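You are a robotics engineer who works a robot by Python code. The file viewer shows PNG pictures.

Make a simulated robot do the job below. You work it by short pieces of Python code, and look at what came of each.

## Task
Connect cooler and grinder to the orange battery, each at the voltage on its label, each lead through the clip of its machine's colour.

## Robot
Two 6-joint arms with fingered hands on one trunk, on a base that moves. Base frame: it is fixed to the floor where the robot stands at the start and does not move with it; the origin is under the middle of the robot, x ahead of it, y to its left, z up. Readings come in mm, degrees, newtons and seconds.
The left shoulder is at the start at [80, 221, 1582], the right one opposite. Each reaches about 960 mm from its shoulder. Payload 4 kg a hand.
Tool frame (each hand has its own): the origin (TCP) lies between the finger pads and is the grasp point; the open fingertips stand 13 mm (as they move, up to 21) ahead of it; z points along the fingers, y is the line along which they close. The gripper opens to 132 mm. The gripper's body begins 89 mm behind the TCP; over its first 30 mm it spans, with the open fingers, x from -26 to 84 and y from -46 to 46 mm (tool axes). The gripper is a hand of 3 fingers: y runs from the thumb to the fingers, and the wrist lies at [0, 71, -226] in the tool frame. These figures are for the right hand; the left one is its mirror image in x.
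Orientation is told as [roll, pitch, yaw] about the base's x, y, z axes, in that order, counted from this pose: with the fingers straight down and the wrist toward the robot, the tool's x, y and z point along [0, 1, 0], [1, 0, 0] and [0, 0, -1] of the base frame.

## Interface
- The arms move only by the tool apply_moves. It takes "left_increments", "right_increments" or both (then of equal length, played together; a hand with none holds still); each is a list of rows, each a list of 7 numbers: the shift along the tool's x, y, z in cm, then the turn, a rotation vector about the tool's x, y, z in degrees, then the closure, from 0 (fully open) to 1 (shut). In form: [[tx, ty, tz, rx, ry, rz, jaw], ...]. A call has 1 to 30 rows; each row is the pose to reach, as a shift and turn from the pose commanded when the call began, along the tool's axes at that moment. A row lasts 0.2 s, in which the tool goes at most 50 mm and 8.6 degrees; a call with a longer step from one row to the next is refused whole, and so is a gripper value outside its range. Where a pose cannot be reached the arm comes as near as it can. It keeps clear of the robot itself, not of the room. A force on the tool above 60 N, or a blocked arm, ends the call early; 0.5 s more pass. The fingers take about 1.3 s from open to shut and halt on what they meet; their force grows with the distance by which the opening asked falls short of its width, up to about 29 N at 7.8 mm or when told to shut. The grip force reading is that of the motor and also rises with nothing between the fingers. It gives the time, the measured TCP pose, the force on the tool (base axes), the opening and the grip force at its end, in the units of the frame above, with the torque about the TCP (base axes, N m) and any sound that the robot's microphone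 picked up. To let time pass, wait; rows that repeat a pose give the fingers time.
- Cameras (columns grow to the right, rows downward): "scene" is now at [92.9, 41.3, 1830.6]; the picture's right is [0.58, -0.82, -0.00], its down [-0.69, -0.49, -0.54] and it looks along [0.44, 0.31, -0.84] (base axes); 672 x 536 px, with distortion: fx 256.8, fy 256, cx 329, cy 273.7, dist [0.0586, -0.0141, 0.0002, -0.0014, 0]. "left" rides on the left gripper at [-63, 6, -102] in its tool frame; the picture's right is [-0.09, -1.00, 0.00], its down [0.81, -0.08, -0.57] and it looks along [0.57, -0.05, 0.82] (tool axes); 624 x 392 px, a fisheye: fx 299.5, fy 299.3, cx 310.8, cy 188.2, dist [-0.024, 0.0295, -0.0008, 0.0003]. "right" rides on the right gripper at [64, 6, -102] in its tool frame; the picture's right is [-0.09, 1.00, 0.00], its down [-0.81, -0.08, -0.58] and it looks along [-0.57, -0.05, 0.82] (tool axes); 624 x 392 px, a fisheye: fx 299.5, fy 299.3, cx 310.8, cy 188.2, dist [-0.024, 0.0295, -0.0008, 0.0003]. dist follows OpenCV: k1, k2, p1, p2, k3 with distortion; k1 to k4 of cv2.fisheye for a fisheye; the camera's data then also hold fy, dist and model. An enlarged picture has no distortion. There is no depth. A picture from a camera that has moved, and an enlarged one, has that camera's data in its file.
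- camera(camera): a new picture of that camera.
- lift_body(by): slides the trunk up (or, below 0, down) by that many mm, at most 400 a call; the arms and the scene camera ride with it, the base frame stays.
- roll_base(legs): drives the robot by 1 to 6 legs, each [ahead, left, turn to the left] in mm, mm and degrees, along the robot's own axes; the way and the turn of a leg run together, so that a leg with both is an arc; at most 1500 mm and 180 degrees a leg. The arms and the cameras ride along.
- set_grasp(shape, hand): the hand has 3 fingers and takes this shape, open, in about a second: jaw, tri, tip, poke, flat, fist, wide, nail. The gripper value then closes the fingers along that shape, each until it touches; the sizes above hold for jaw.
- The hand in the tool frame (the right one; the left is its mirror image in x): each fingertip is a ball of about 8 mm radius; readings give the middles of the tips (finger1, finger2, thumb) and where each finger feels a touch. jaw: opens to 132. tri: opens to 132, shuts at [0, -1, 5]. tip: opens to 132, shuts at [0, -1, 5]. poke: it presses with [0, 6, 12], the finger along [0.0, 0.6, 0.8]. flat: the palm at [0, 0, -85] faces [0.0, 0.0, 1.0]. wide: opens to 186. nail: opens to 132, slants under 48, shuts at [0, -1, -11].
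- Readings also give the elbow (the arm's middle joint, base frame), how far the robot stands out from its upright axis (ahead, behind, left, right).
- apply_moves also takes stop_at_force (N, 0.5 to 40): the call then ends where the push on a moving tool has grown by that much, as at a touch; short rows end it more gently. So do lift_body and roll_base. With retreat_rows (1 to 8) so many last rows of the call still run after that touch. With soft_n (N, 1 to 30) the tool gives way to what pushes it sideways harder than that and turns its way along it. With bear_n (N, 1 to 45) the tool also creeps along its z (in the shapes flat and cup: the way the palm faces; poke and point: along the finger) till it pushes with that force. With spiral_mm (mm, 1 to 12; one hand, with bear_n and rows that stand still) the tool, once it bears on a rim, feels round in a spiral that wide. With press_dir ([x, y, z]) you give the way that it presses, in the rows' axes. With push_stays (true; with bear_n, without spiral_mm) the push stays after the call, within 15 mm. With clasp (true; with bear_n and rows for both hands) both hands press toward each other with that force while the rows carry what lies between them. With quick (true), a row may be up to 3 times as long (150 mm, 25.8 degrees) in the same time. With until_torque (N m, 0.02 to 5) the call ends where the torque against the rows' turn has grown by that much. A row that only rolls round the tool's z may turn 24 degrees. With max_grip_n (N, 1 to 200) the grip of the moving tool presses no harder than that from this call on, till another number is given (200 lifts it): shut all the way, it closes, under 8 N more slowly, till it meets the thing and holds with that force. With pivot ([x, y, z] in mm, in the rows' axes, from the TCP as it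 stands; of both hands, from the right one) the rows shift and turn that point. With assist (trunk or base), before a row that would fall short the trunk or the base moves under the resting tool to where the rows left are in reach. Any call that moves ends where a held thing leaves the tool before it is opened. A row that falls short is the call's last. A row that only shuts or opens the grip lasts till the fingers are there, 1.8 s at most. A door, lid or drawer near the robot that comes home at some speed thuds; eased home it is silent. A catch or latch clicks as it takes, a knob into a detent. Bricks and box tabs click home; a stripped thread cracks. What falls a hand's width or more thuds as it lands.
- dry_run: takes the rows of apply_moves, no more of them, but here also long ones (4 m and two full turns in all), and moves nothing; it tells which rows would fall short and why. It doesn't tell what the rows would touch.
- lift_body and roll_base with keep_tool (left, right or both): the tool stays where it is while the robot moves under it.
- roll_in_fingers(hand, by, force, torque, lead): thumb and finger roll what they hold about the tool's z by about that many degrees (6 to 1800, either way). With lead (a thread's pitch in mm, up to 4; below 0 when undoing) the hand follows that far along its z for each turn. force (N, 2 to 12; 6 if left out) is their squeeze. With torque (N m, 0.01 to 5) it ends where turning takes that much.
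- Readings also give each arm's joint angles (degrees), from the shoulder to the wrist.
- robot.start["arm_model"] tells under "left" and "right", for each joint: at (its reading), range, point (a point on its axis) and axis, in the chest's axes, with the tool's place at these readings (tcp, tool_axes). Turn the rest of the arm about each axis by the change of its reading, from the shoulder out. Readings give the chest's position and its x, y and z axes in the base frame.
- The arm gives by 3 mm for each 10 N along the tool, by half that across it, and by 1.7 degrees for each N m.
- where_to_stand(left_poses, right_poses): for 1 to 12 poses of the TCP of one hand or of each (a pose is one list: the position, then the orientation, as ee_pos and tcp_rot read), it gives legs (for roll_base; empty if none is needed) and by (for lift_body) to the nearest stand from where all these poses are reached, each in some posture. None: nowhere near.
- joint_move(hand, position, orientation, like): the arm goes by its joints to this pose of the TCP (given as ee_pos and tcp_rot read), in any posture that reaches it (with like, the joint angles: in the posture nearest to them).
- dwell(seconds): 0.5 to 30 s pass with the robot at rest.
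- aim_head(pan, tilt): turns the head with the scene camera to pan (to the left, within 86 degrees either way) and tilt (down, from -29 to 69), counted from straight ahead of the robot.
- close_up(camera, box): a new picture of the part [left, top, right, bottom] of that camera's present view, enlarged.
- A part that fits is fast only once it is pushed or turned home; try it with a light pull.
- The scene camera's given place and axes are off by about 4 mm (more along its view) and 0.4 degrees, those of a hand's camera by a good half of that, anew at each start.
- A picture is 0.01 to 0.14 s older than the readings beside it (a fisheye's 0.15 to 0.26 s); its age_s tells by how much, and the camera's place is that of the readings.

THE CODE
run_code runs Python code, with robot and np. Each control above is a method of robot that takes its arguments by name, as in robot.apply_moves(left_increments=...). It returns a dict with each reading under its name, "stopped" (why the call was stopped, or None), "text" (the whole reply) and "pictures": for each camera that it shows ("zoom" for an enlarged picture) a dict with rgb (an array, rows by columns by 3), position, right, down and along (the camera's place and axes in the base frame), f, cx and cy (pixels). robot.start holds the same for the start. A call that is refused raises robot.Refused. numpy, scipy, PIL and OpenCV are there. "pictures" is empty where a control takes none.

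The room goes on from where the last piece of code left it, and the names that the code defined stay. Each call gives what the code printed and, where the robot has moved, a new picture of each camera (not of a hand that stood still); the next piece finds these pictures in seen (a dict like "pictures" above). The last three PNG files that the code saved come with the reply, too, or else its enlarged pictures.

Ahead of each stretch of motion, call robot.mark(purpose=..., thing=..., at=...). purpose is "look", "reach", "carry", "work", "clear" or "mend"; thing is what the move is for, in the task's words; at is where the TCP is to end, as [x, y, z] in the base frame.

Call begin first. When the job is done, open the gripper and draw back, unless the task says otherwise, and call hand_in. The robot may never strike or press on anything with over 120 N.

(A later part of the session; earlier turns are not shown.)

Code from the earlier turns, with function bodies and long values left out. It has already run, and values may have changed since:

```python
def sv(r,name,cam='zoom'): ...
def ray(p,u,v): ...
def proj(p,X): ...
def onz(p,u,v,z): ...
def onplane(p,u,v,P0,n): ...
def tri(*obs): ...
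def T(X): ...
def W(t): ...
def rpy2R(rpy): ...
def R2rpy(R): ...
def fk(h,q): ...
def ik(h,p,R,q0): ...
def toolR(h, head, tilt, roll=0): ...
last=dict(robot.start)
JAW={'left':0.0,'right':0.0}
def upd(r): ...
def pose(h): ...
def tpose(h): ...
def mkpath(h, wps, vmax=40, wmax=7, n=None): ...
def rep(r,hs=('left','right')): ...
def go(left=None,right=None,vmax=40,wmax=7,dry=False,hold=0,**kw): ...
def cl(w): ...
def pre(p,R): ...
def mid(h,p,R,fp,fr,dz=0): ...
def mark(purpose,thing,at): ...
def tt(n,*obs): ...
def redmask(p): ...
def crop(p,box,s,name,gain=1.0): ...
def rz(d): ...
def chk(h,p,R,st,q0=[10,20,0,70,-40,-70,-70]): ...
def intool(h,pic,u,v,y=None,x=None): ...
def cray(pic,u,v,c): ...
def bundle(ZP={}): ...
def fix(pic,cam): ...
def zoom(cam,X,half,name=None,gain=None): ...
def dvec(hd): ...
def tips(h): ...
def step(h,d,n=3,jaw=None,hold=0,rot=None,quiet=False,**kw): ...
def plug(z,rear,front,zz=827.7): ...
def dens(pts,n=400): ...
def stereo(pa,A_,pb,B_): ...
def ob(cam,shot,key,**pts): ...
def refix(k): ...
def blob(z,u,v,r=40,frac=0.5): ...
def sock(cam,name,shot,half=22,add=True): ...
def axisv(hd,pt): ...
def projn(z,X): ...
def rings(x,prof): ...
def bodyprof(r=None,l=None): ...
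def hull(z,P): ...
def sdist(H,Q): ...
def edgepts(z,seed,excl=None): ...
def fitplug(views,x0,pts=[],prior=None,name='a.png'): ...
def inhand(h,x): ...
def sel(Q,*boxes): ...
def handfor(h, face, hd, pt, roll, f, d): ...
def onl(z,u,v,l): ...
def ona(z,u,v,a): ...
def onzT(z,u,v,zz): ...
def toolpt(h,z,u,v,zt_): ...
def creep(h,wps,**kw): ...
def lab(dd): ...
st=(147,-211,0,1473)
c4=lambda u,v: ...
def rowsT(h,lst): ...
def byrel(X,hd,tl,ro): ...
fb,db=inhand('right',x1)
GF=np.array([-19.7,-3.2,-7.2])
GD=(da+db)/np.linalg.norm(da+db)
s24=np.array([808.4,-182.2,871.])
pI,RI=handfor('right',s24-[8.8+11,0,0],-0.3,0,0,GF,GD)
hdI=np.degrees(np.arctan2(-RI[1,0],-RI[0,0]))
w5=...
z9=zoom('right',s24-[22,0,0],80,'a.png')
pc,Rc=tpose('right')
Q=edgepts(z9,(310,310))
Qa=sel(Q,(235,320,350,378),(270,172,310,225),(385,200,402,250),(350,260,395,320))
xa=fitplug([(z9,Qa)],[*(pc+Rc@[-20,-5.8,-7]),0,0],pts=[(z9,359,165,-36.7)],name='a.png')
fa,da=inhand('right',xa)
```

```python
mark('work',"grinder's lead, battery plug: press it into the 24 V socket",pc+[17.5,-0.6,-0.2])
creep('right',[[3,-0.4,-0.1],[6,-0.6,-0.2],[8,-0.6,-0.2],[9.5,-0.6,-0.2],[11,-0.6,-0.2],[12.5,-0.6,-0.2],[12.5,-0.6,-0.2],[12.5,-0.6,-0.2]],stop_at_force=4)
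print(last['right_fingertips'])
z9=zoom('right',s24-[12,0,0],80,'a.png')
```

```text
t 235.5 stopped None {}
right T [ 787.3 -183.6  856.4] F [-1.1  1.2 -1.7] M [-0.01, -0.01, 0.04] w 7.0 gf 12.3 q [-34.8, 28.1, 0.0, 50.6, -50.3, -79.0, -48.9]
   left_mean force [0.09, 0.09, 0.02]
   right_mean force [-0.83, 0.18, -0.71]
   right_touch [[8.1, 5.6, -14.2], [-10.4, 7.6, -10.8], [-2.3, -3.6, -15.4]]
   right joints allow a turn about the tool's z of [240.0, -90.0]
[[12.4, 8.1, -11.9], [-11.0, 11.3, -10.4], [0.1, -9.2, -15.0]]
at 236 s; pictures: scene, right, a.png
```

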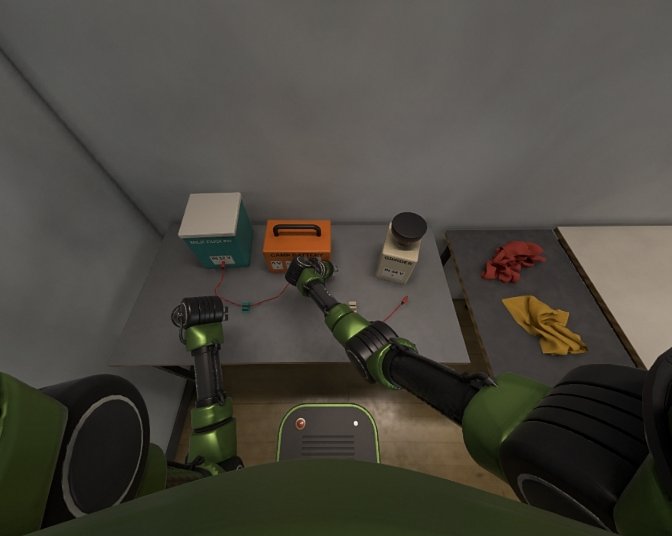

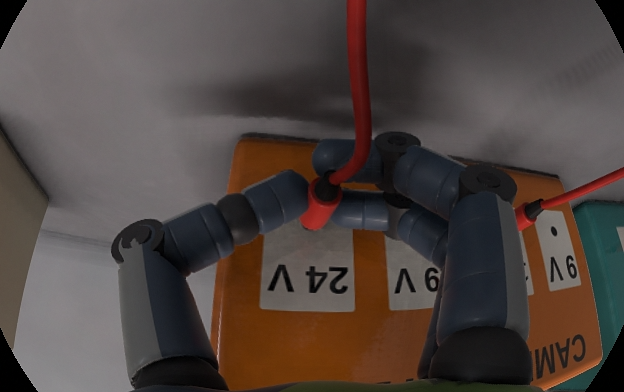

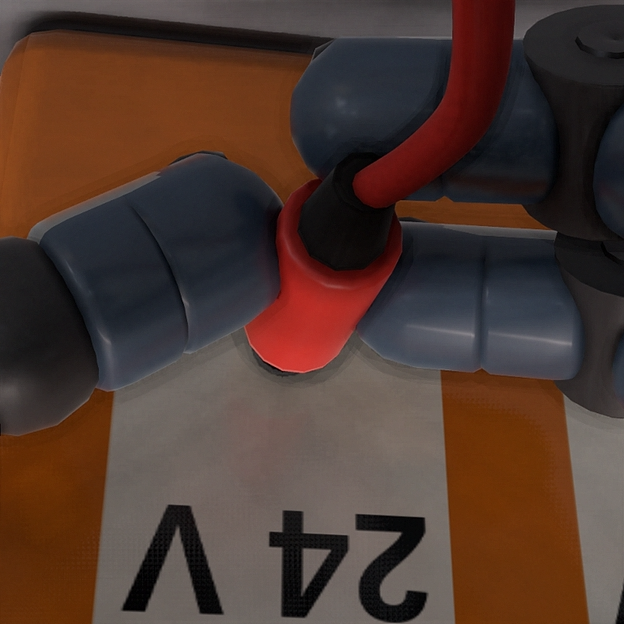

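```python
pc,Rc=tpose('right')
Q=edgepts(z9,(310,320));Qa=sel(Q,(240,330,352,378),(280,175,315,205),(392,215,406,255),(355,265,398,320))
xb=fitplug([(z9,Qa)],[*(pc+Rc@fa),-1,-2],pts=[(z9,363,180,-36.7)],name='a.png');inhand('right',xb)
print('tip',xb[:3]+8.8*axisv(xb[3],xb[4]),'axis at face',xb[:3]+axisv(xb[3],xb[4])*(808.4-xb[0]))
print('hole proj',proj(z9,W([808.4,-184.7,871.8])),proj(z9,W([808.4,-184.7,875.15])),'seen top edge',ona(z9,283,376,808.4))
zl=zoom('left',s24-[12,0,0],22,'c.png')
```

```text
face [ 801.7 -182.9  871.4] head -1.2 pitch -3.7 rear [ 775.1 -182.4  873.1] cost 11.2
in tool: face [-19.2  -3.3  -7.1] rel tilt 29.6 yaw -15.9
   tip behind face 31.5 offset [ 5.3  3.9 10.8]
   tip behind face 12.0 offset [-1.8 11.8  2.6]
   tip behind face 18.7 offset [  3.7 -10.3   1.3]
tip [ 810.5 -183.1  870.8] axis at face [ 808.4 -183.1  870.9]
hole proj [272.4 346.9] [271.9 372.5] seen top edge [ 808.4 -183.3  875.5]
at 236 s; pictures: a.png, c.png
```

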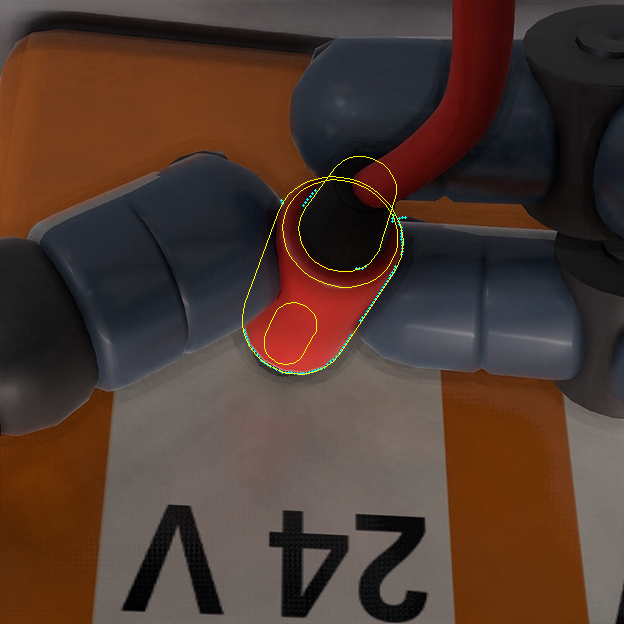

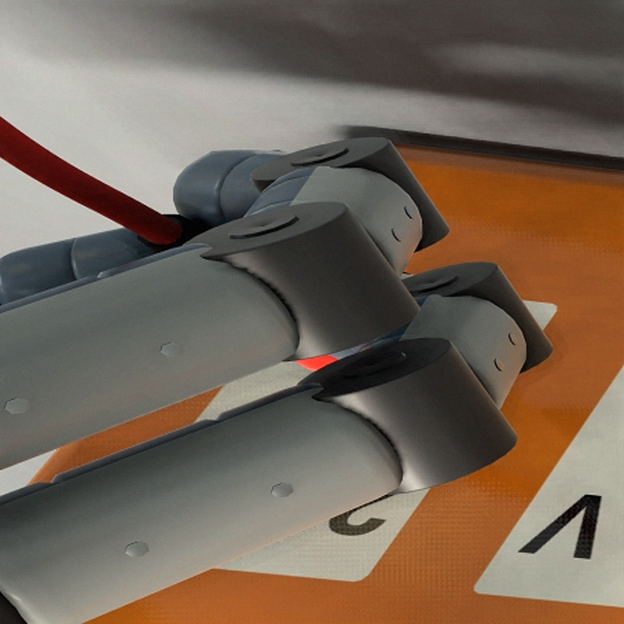

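```python
creep('right',[[0.8,0,-0.6],[2,0,-1],[3.2,0,-1],[4.2,0,-1],[4.2,0,-1],[4.2,0,-1]],stop_at_force=6)
print(last['right_fingertips'])
z9=zoom('right',s24-[12,0,0],80,'a.png')
```

```text
t 236.9 stopped None {}
right T [ 790.8 -183.3  857. ] F [-3.8  0.8 -0.8] M [-0.02, -0.06, 0.04] w 5.4 gf 18.2 q [-34.6, 28.8, 0.0, 49.3, -50.5, -78.5, -48.5]
   left_mean force [-0.13, -0.5, -0.53]
   right_mean force [-3.79, -1.37, -0.54]
   right_touch [[7.3, 5.5, -14.5], [-10.2, 7.3, -12.2], [-1.8, -3.3, -14.6]]
   right joints allow a turn about the tool's z of [240.0, -90.0]
[[11.9, 6.3, -12.2], [-11.0, 11.3, -10.4], [-0.4, -9.8, -15.2]]
at 237 s; pictures: scene, a.png
```

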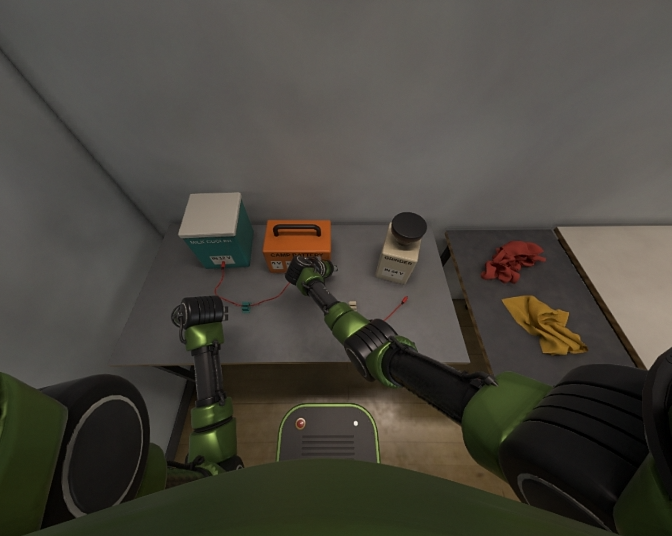

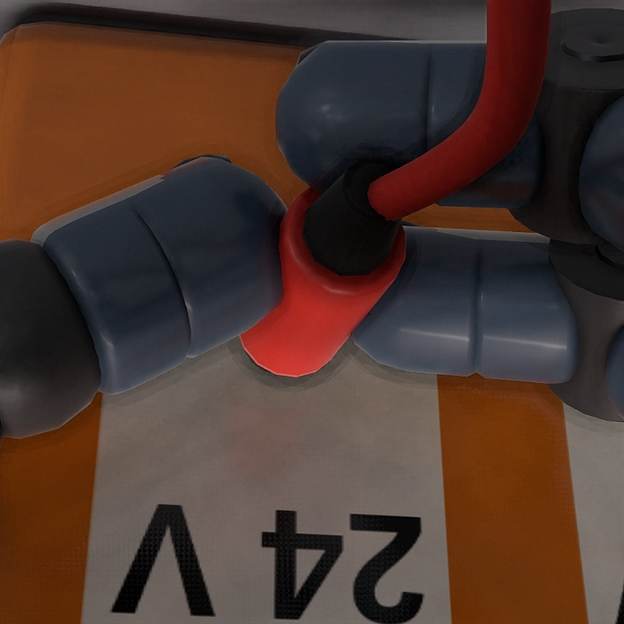

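```python
pc,Rc=tpose('right')
Q=edgepts(z9,(310,325));Qa=sel(Q,(235,335,350,380),(282,190,310,215),(398,225,410,265),(355,270,400,322))
xb=fitplug([(z9,Qa)],[*(pc+Rc@fa),-4,-4],pts=[(z9,372,189,-36.7)],name='a.png');inhand('right',xb)
print('tip',xb[:3]+8.8*axisv(xb[3],xb[4]),'axis at face',xb[:3]+axisv(xb[3],xb[4])*(808.4-xb[0]))
print('label edges',ona(z9,101,400,808.4),ona(z9,438,378,808.4),ona(z9,566,420,808.4), ona(z9,84,600,808.4),ona(z9,451,600,808.4))
print(T(z9['position']),pc+Rc@[64,6,-102])
```

```text
face [ 804.5 -183.2  870.7] head -3.6 pitch -3.4 rear [ 777.9 -181.5  872.3] cost 10.9
in tool: face [-18.   -3.7  -6.3] rel tilt 29.3 yaw -18.7
   tip behind face 30.4 offset [4.8 1.5 9. ]
   tip behind face 12.0 offset [-2.9 11.7  1.7]
   tip behind face 17.2 offset [  3.4 -10.9  -0.5]
tip [ 813.3 -183.7  870.2] axis at face [ 808.4 -183.4  870.5]
label edges [ 808.4 -204.4  879.8] [ 808.4 -164.   874.4] [ 808.4 -148.3  878.8] [ 808.4 -204.1  901.9] [ 808.4 -164.1  900.4]
[ 686.5 -200.4  922.2] [ 688.9 -196.9  920. ]
at 237 s; pictures: a.png
```

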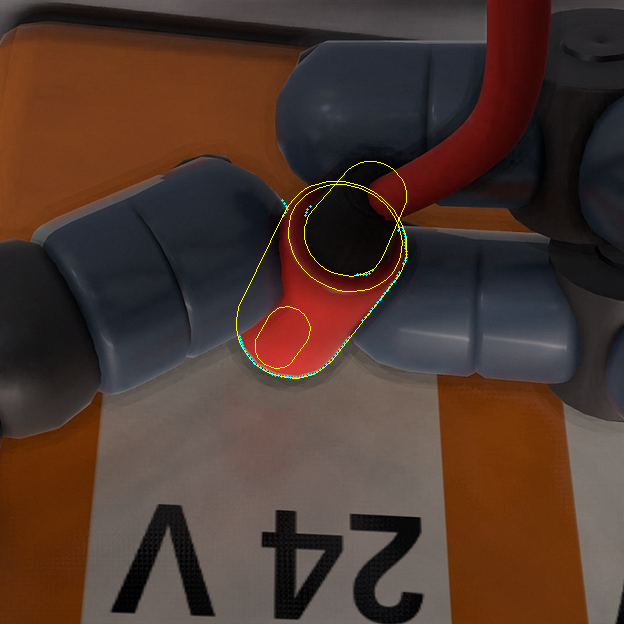

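```python
pc,Rc=tpose('right')
rv=Rc.T@np.array([0,-2,2.5]);base=np.array([0.5,-1.2,-0.7])
rows=[[*map(float,Rc.T@(base*k+[f,0,0])/10),*map(float,rv*k),1.0] for k,f in ((0.6,0),(1,0.5),(1,2),(1,3.5),(1,5),(1,6),(1,6),(1,6))]
r=upd(robot.apply_moves(right_increments=rows,stop_at_force=9));rep(r,['right']);print(r['text'][-400:])
print(last['right_fingertips'])
z9=zoom('right',s24-[12,0,0],80,'a.png')
```

```text
t 238.7 stopped None {}
right T [ 794.2 -185.1  854.9] F [-10.6   3.3   0.1] M [-0.02, -0.17, 0.09] w 5.2 gf 18.1 q [-34.2, 27.4, 0.0, 50.5, -52.1, -75.0, -48.9]
   left_mean force [0.23, -0.66, 0.36]
   right_mean force [-10.85, -3.96, -0.27]
   right_touch [[6.5, 6.1, -15.2], [-10.5, 8.2, -12.0], [-2.1, -1.2, -15.3]]
   right joints allow a turn about the tool's z of [240.0, -90.0]
75.0, -48.9]
right_elbow: [505.4, -44.2, 1157.7]
right joints allow a turn about the tool's z of: [240.0, -90.0]
trunk travel left (down, up): [-727.0, 113.0]
robot x, y, heading: [239.1, -95.0, 33.2]
stands out: [660.0, 290.0, 442.0, 319.0]
chest position: [239.3, -92.7, 1472.6]
chest axes: [[0.8372, 0.5469, -0.0003], [-0.5469, 0.8372, -0.0012], [-0.0004, 0.0012, 1.0]]
head pan, tilt: [0.1, 58.0]
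[[11.9, 6.3, -12.2], [-11.6, 13.0, -10.4], [0.3, -8.5, -15.8]]
at 239 s; pictures: scene, right, a.png
```

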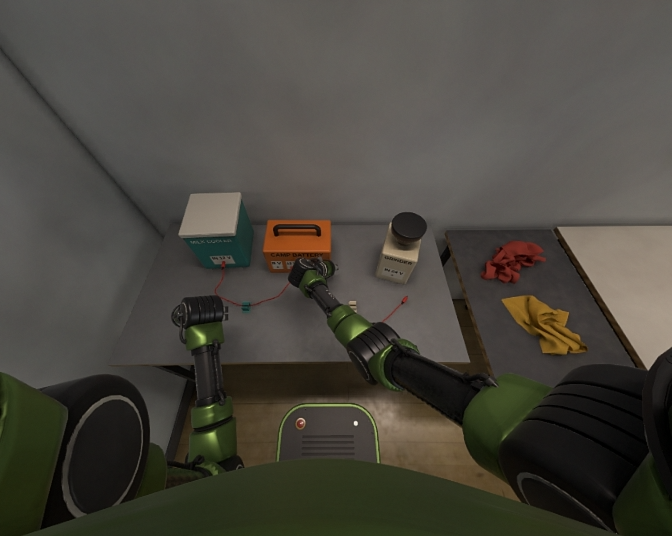

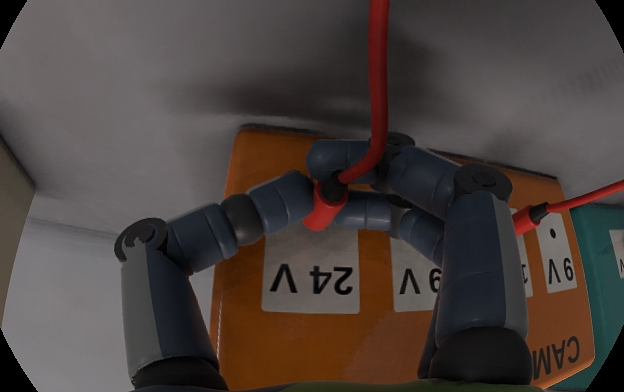

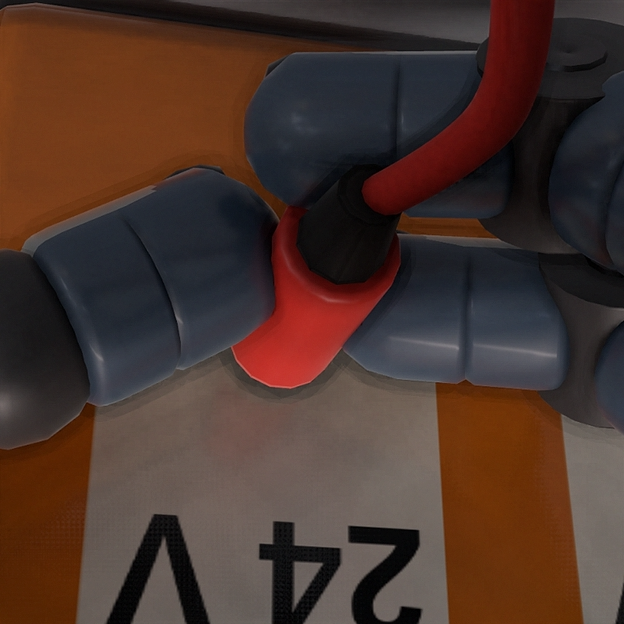

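```python
print(r['text'][:900])
pc,Rc=tpose('right')
Q=edgepts(z9,(300,335));Qa=sel(Q,(228,350,340,392),(272,210,300,240),(390,238,405,280),(345,285,395,335))
xb=fitplug([(z9,Qa)],[*(pc+Rc@fa),-4,-4],pts=[(z9,367,191,-36.7)],name='a.png');inhand('right',xb)
print('tip',xb[:3]+8.8*axisv(xb[3],xb[4]),'axis at face',xb[:3]+axisv(xb[3],xb[4])*(808.4-xb[0]))
print('label edges',ona(z9,93,420,808.4),ona(z9,437,395,808.4),ona(z9,563,430,808.4), ona(z9,79,600,808.4),ona(z9,448,600,808.4))
print(tips('right'))
zl=zoom('left',s24-[12,0,0],22,'c.png')
```

```text
t: 238.7
left_ee_pos: [392.3, 439.8, 958.9]
left_tcp_rot: [22.1, -0.2, -51.8]
left_ft_force: [0.1, 0.4, -0.5]
left_mean force: [0.23, -0.66, 0.36]
left_moment: [0.0, -0.01, 0.0]
left_width: 28.2
left_grasp_force: 0.0
left_shape: nail
left_fingertips: [[-11.9, 22.2, -11.2], [10.8, 22.4, -11.2], [0.3, -24.2, -11.5]]
left_joint angles: [14.1, -16.2, 0.0, 123.6, -36.5, -81.2, -93.7]
left_elbow: [138.5, 81.7, 1100.7]
right_ee_pos: [764.9, 282.7, 854.9]
right_tcp_rot: [-28.1, 3.7, 138.9]
right_ft_force: [-10.7, -3.1, 0.1]
right_mean force: [-10.85, -3.96, -0.27]
right_moment: [0.08, -0.15, 0.09]
right_width: 5.2
right_grasp_force: 18.1
right_shape: nail
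right_fingertips: [[11.9, 6.3, -12.2], [-11.6, 13.0, -10.4], [0.3, -8.5, -15.8]]
right_touch: [[6.5, 6.1, -15.2], [-10.5, 8.2, -12.0], [-2.1, -1.2, -15.3]]
right_joint angles: [-34.2, 27.4, 0.0, 50.5, -52.1, -75.0, -48.9]
right_elbow: [505.4, -
face [ 807.  -183.   871.1] head -0.8 pitch -0.7 rear [ 780.3 -182.6  871.4] cost 10.1
in tool: face [-19.   -2.5  -8.1] rel tilt 28.6 yaw -18.5
   tip behind face 30.1 offset [ 5.8  0.4 10.3]
   tip behind face 11.5 offset [-2.3 12.2  3.2]
   tip behind face 18.0 offset [  4.2 -11.1   0.9]
tip [ 815.8 -183.1  871. ] axis at face [ 808.4 -183.   871.1]
label edges [ 808.4 -203.8  882. ] [ 808.4 -163.4  875.9] [ 808.4 -147.6  879.1] [ 808.4 -203.5  901.2] [ 808.4 -163.5  899.4]
[array([ 776.8, -183. ,  859.6]), array([ 795.6, -170.2,  868.7]), array([ 788.8, -194.4,  869.2])]
at 239 s; pictures: a.png, c.png
```

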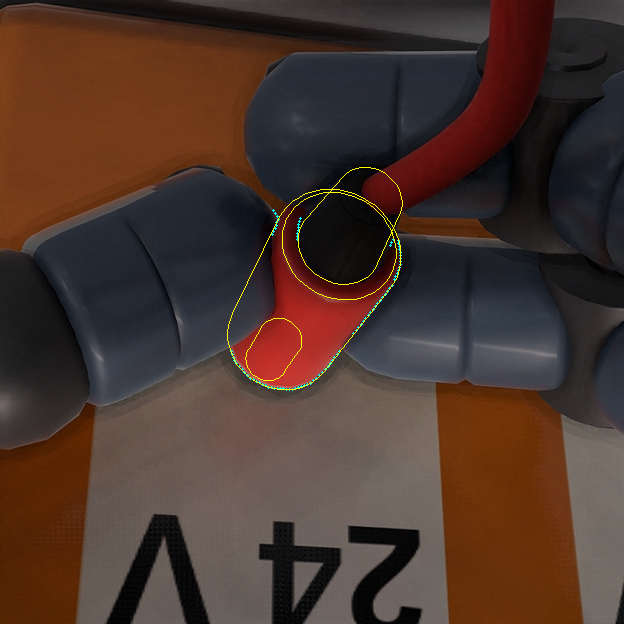

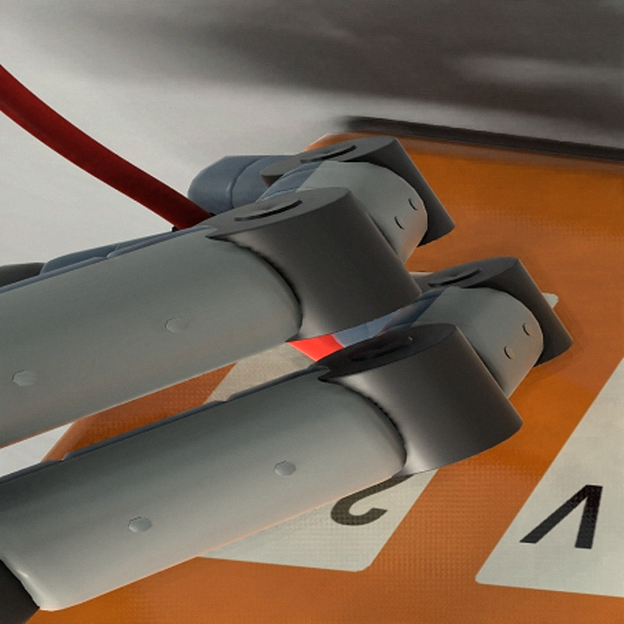

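```python
r=creep('right',[[0.3,0.7,0],[0.9,0.8,0],[1.5,0.8,0],[2.0,0.8,0],[2.0,0.8,0],[2.0,0.8,0]],stop_at_force=5)
print([l for l in r['text'].split('\n') if 'sound' in l or 'snap' in l or 'click' in l],last['right_fingertips'])
z9=zoom('right',s24-[12,0,0],80,'a.png')
```

```text
t 240.1 stopped None {'heard': 'snap'}
right T [ 795.6 -184.   855.3] F [-8.3  1.4 -0.6] M [-0.07, -0.12, 0.06] w 4.5 gf 18.1 q [-34.1, 27.8, 0.0, 49.8, -52.1, -74.8, -48.7]
   left_mean force [0.31, 0.36, -0.09]
   right_mean force [-8.26, -4.14, -0.29]
   right_touch [[6.7, 6.1, -14.3], [-9.7, 8.4, -11.7], [-2.1, -2.0, -15.2]]
   right joints allow a turn about the tool's z of [240.0, -90.0]
   heard snap
['heard: snap'] [[12.0, 5.9, -10.9], [-11.7, 12.3, -10.6], [-0.2, -7.8, -15.2]]
at 240 s; pictures: scene, a.png
```

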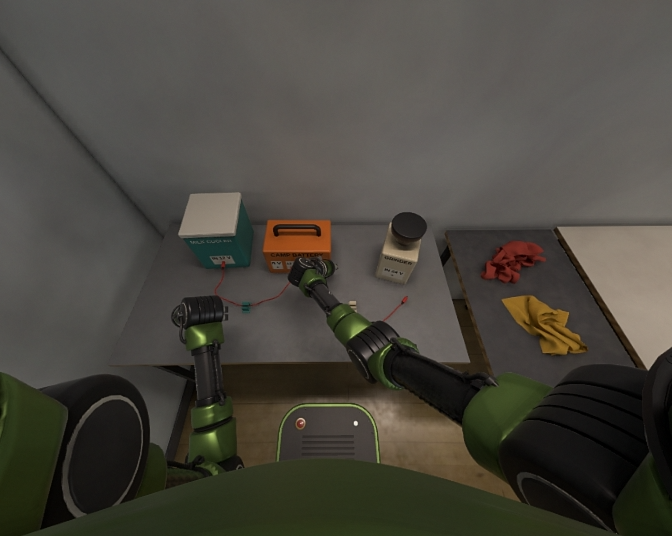

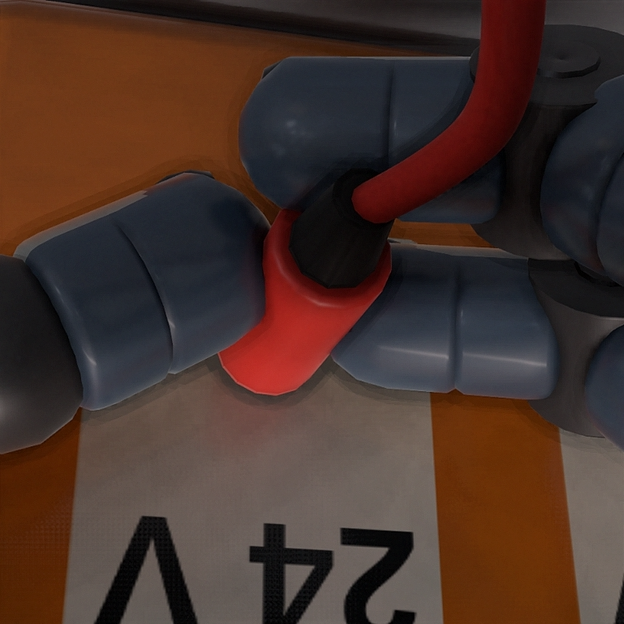

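```python
mark('work',"grinder's lead, battery plug: light pull to check it",tpose('right')[0]+[-3,0,0])
r=creep('right',[[-1.5,0,0],[-3,0,0],[-4.2,0,0],[-5,0,0],[-5,0,0],[-5,0,0]])
print(last['right_fingertips'])
z9=zoom('right',s24-[12,0,0],80,'a.png')
```

```text
t 241.6 stopped None {}
right T [ 797.4 -184.7  855.7] F [0.2 0.6 0. ] M [-0.02, 0.04, -0.01] w 3.7 gf 18.2 q [-34.2, 27.4, 0.0, 50.7, -52.0, -75.3, -48.9]
   left_mean force [-0.26, 0.08, -0.11]
   right_mean force [0.11, 1.3, 0.33]
   right_touch [[7.2, 5.9, -15.2], [-10.6, 6.4, -12.2], [-2.1, -3.2, -13.9]]
   right joints allow a turn about the tool's z of [240.0, -90.0]
[[12.0, 5.9, -10.9], [-11.7, 12.3, -10.6], [-0.2, -7.8, -15.2]]
at 242 s; pictures: scene, a.png
```

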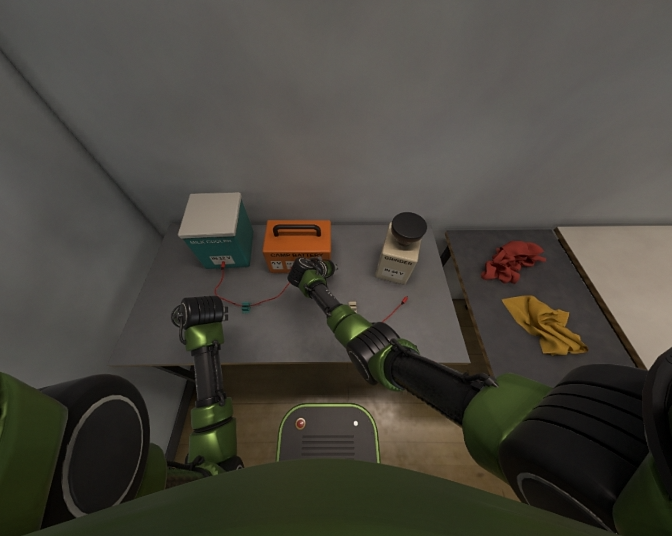

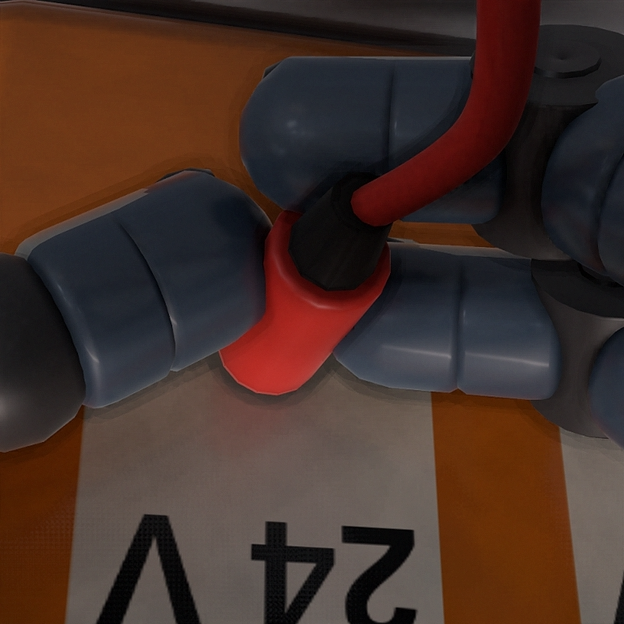

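```python
r=creep('right',[[-1,0,0],[-2,0,0],[-2,0,0],[-2,0,0]])
z9=zoom('right',s24-[12,0,0],80,'a.png')
```

```text
t 242.4 stopped None {}
right T [ 796.3 -183.1  855.2] F [ 6.4 -0.3  1.1] M [-0.05, 0.09, -0.01] w 3.5 gf 18.1 q [-34.3, 27.2, 0.0, 51.2, -51.9, -75.5, -49.0]
   left_mean force [-0.15, 0.19, -0.11]
   right_mean force [4.98, 3.89, 0.65]
   right_touch [[7.5, 6.3, -15.6], [-9.8, 7.3, -11.1], [-2.0, -3.1, -14.3]]
   right joints allow a turn about the tool's z of [240.0, -90.0]
at 242 s; pictures: scene, a.png
```

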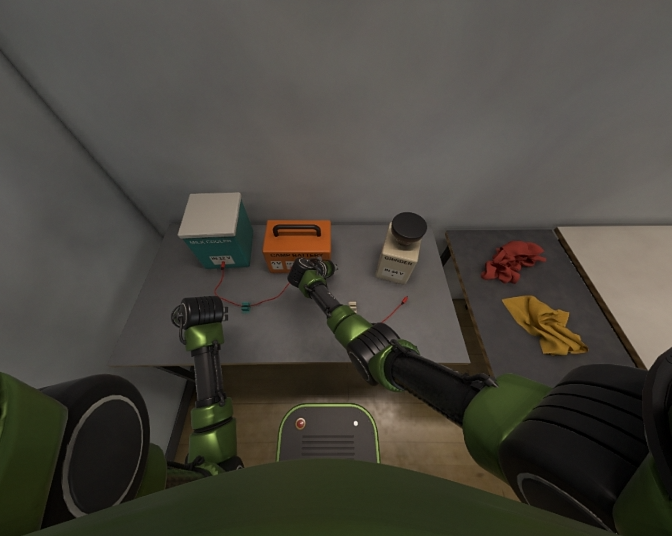

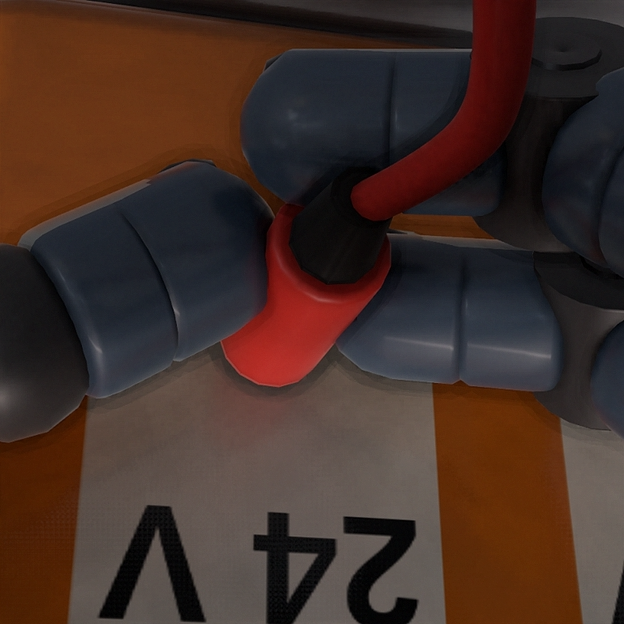

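```python
zs=zoom('scene',[685,-505,826],14,'a.png')
z10=zoom('scene',[620,-360,826],90,'b.png')
```

```text
at 242 s; pictures: a.png, b.png
```

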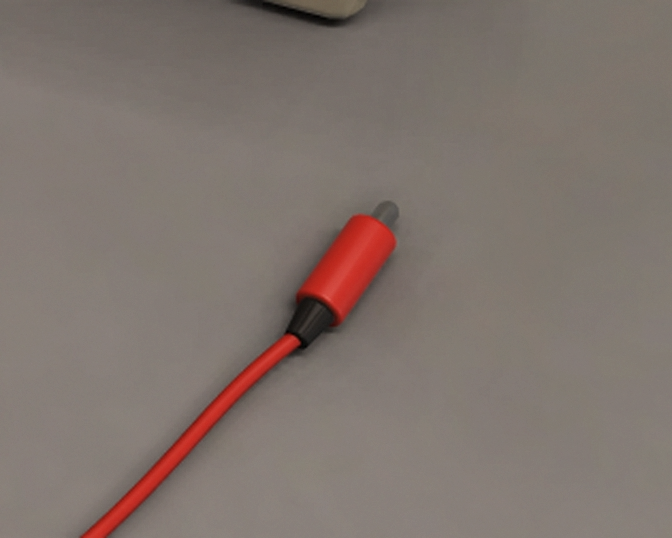

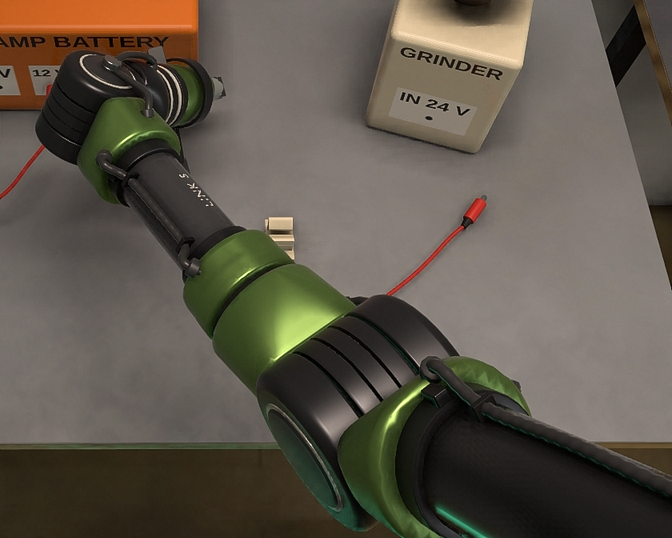

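```python
a2,b2,h2=plug(zs,(318,309),(378,229),826.2)
pc,Rc=tpose('right')
mark('clear',"grinder's lead, battery plug",pc-45*Rc[:,2])
rows=rowsT('right',[([1.5,0,0],1),([1.5,0,0],cl(33)),([1,0,0],cl(33)),([0,0,0],cl(33))])
rows+=[[0,0,-z_/10,0,0,0,cl(33)] for z_ in (5,16,30)]
for k in (4,5,6): rows[k][:2]=rows[3][:2]
r=upd(robot.apply_moves(right_increments=rows,stop_at_force=None) if False else robot.apply_moves(right_increments=rows));JAW['right']=cl(33);rep(r,['right'])
z9=zoom('right',s24-[12,0,0],80,'a.png')
```

```text
rear [ 674.7 -497.7  826.2] front [ 695.5 -515.3  826.2] head -40.2 len 27.2
t 245.1 stopped None {}
right T [ 779.  -187.   882.1] F [ 0.7 -0.7  0.6] M [0.02, 0.01, 0.02] w 32.7 gf 0.1 q [-35.0, 22.7, 0.0, 62.6, -50.7, -80.4, -54.3]
   right joints allow a turn about the tool's z of [240.0, -90.0]
at 245 s; pictures: scene, right, a.png
```

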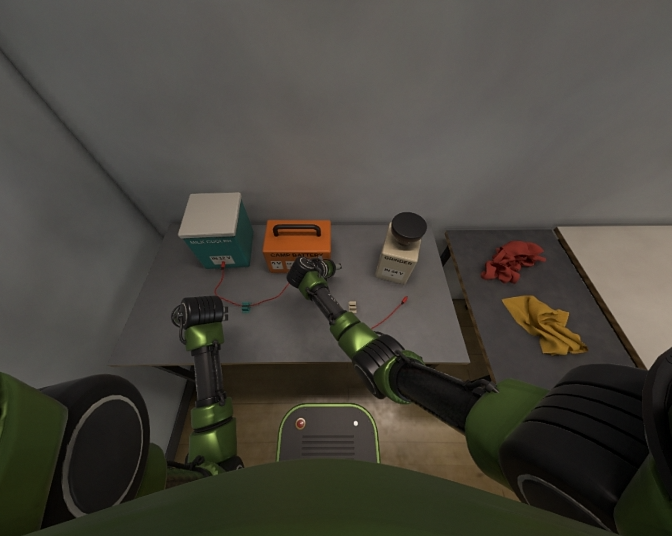

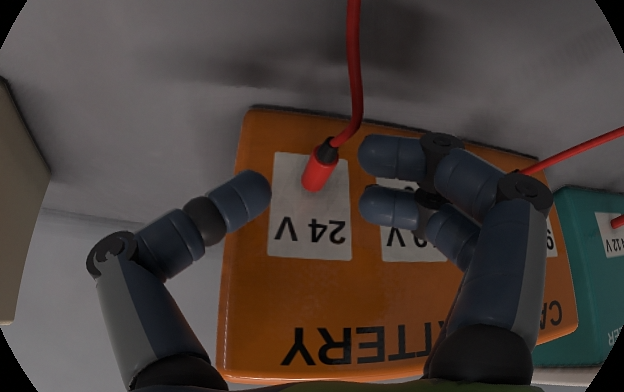

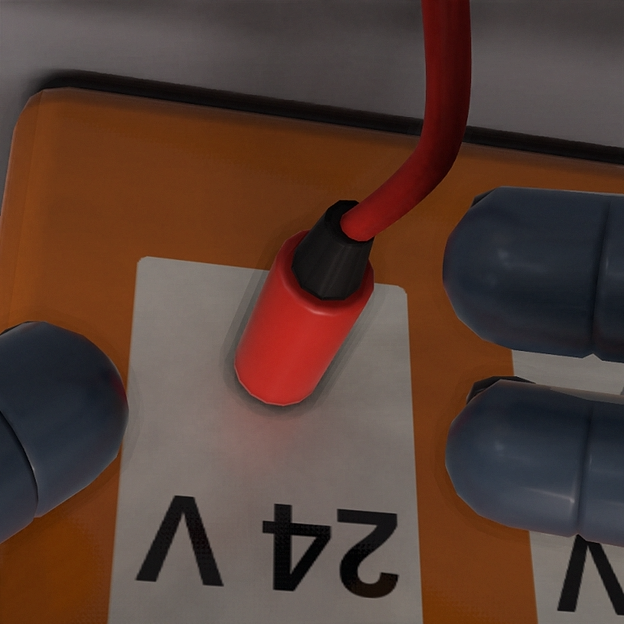

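```python
hd2=-40.;rear2=np.array([676.3,-498.6,826.2])
R=toolR('right',hd2+2.5,6.5,3);midp=rear2+4.1*dvec(hd2);midp[2]=831;pg=midp+11.8*R[:,2];print(pg)
mark('reach',"grinder's lead, grinder plug",pg)
w6=[([750,-225,908],toolR('right',12,24,-1),cl(31)),([680,-400,900],toolR('right',-20,12,2),cl(26)),(pg+[-8,12,42],R,cl(24)),(pg+[0,0,17],R,cl(24))]
go(right=w6,vmax=42,wmax=7,dry=True)
go(right=w6,vmax=42,wmax=7,hold=2)
print(tips('right'))
z5=zoom('right',midp+[5,-5,0],70,'a.png')
z10=zoom('scene',[640,-300,826],90,'b.png')
```

```text
[ 680.9 -501.6  819.3]
13 every row is in reach
right fingertips at the last pose, as now bent (base frame): [[832.0, -19.0, 847.0], [856.0, -20.0, 849.0], [840.0, -69.0, 847.0]]
t 248.3 stopped None {}
right T [ 679.8 -502.1  835.5] F [-0.1  0.1 -0.5] M [0.01, 0.04, 0.0] w 24.4 gf 0.0 q [0.7, 14.1, 0.0, 73.0, -33.5, -104.6, -54.2]
   left_mean force [-0.07, 0.21, -0.15]
   right_mean force [0.61, -0.01, -0.67]
   right joints allow a turn about the tool's z of [30.0, -110.0]
[array([ 681.9, -479. ,  846.6]), array([ 700. , -493.8,  848.4]), array([ 666.1, -518.8,  845.9])]
at 248 s; pictures: scene, right, a.png, b.png
```

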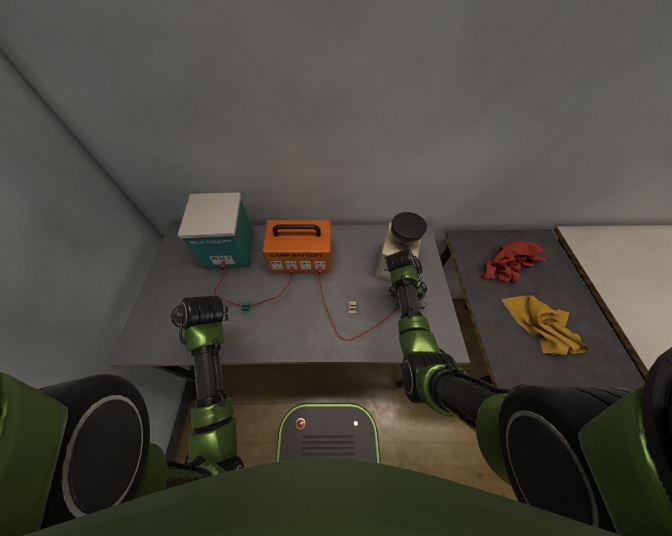

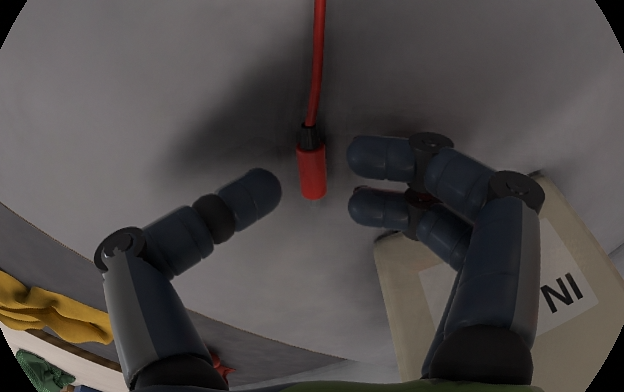

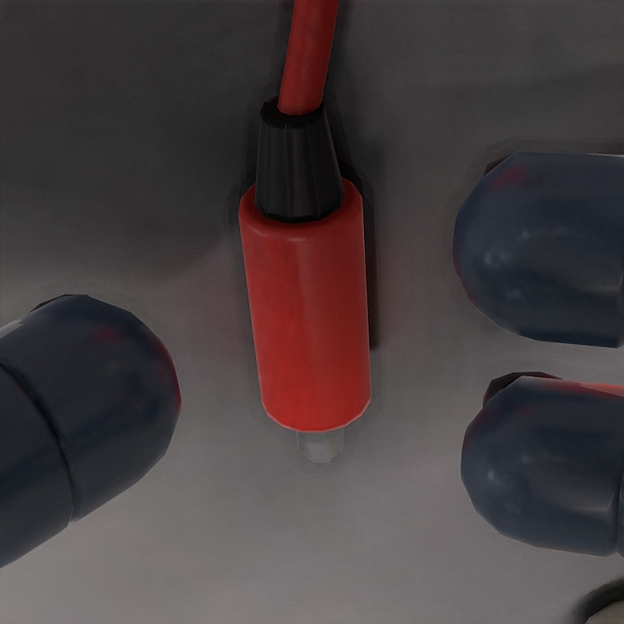

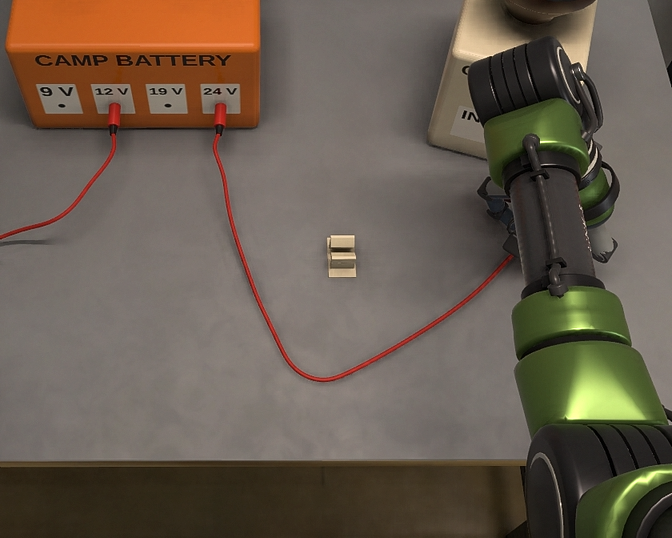

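```python
zg=zoom('scene',[800,-470,1000],45,'c.png')
creep('right',[[-0.2,-1.3,-3],[-0.25,-1.8,-7.5],[-0.25,-1.8,-11.5],[-0.25,-1.8,-13.8]])
step('right',[0,0,0],n=1,hold=4,bear_n=4)
print(tips('right'))
z6=zoom('right',midp+[5,-5,0],70,'a.png')
```

```text
t 249.4 stopped None {}
right T [ 680.5 -502.3  821.7] F [-0.3 -0.3  1.1] M [0.01, 0.0, 0.0] w 24.4 gf 0.0 q [0.8, 14.4, 0.0, 70.3, -33.3, -102.5, -53.0]
   right joints allow a turn about the tool's z of [50.0, -110.0]
t 250.5 stopped None {}
right T [ 680.7 -504.   820.9] F [-1.9 -0.7  3.8] M [-0.04, 0.09, 0.0] w 24.7 gf 0.0 q [0.8, 14.8, 0.0, 69.3, -33.3, -102.0, -52.6]
   left_mean force [-0.02, -0.2, -0.45]
   right_mean force [-0.11, -0.73, 2.07]
   right_touch [None, None, [5.3, -20.0, -1.7]]
   right joints allow a turn about the tool's z of [230.0, -110.0]
[array([ 682.7, -480.9,  831.9]), array([ 700.9, -495.6,  833.7]), array([ 665.8, -519.4,  832. ])]
at 251 s; pictures: scene, right, c.png, a.png
```

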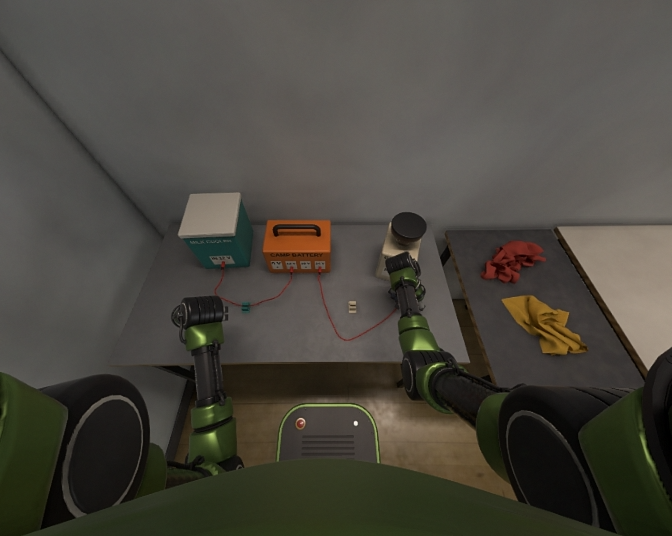

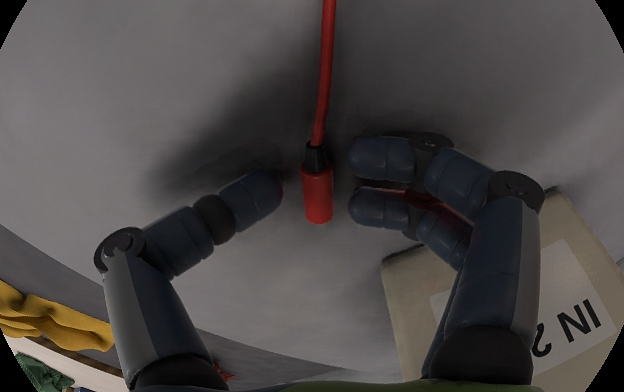

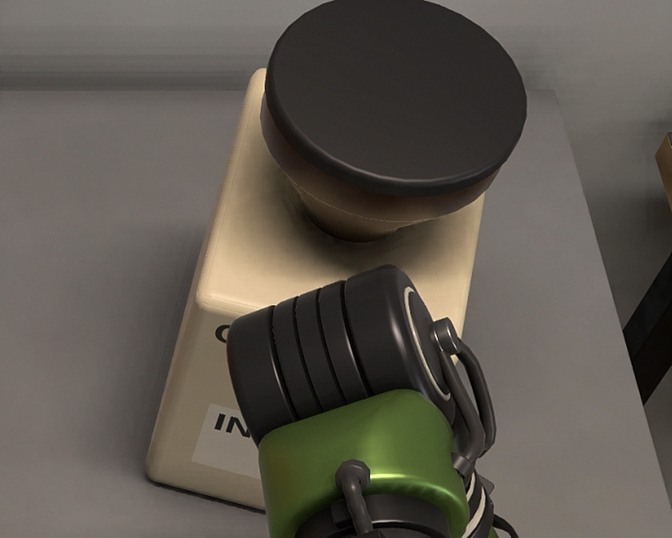

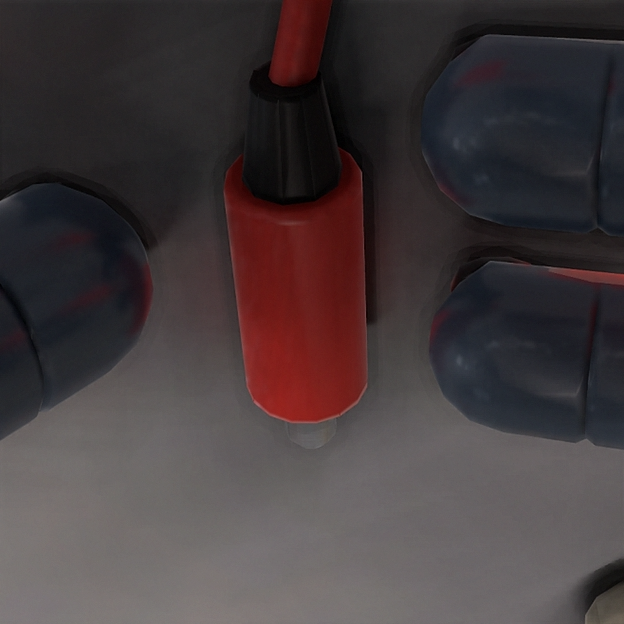

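```python
step('right',-1.0*dvec(hd2),n=1,jaw=1,hold=6,max_grip_n=5,bear_n=6)
print(tips('right'),last['right_fingertips'])
z7=zoom('right',midp+[5,-5,0],70,'a.png')
# hopper
FL=ona(zg,198,300,790);print('top front left',FL, onzT(zg,198,300,986),'back left',onzT(zg,256,70,986),'bottom FL',onzT(zg,146,478,822))
for zz_ in (1040,1070,1100): print(zz_,onzT(zg,267,85,zz_),onzT(zg,526,100,zz_),onzT(zg,396,188,zz_))
print('neck',onzT(zg,355,241,986))
```

```text
t 252.1 stopped None {}
right T [ 681.3 -502.5  818.1] F [-0.  -0.6  4.7] M [-0.01, 0.03, -0.01] w 6.9 gf 5.2 q [0.7, 14.6, 0.0, 69.3, -33.2, -101.9, -52.4]
   left_mean force [0.25, -0.02, 0.05]
   right_mean force [-0.01, -0.74, 3.6]
   right_touch [[11.1, 4.7, -9.0], [-10.6, 5.1, -9.6], [1.1, -5.9, -8.6]]
   right joints allow a turn about the tool's z of [230.0, -110.0]
[array([ 677. , -487. ,  828.5]), array([ 696.2, -500.6,  831.5]), array([ 673.2, -512. ,  830.9])] [[11.7, 10.2, -11.3], [-12.0, 11.3, -11.6], [-0.9, -11.8, -13.4]]
top front left [ 790.  -404.5  986.8] [ 790.6 -404.7  986. ] back left [ 936.6 -451.4  986. ] bottom FL [ 790.6 -405.2  822. ]
1040 [ 876.7 -437.9 1040. ] [ 866.6 -558.7 1040. ] [ 813.6 -488.4 1040. ]
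1070 [ 849.2 -428.  1070. ] [ 839.5 -543.5 1070. ] [ 788.9 -476.3 1070. ]
1100 [ 821.6 -418.1 1100. ] [ 812.4 -528.3 1100. ] [ 764.1 -464.2 1100. ]
neck [ 825.4 -484.8  986. ]
at 252 s; pictures: scene, right, a.png
```

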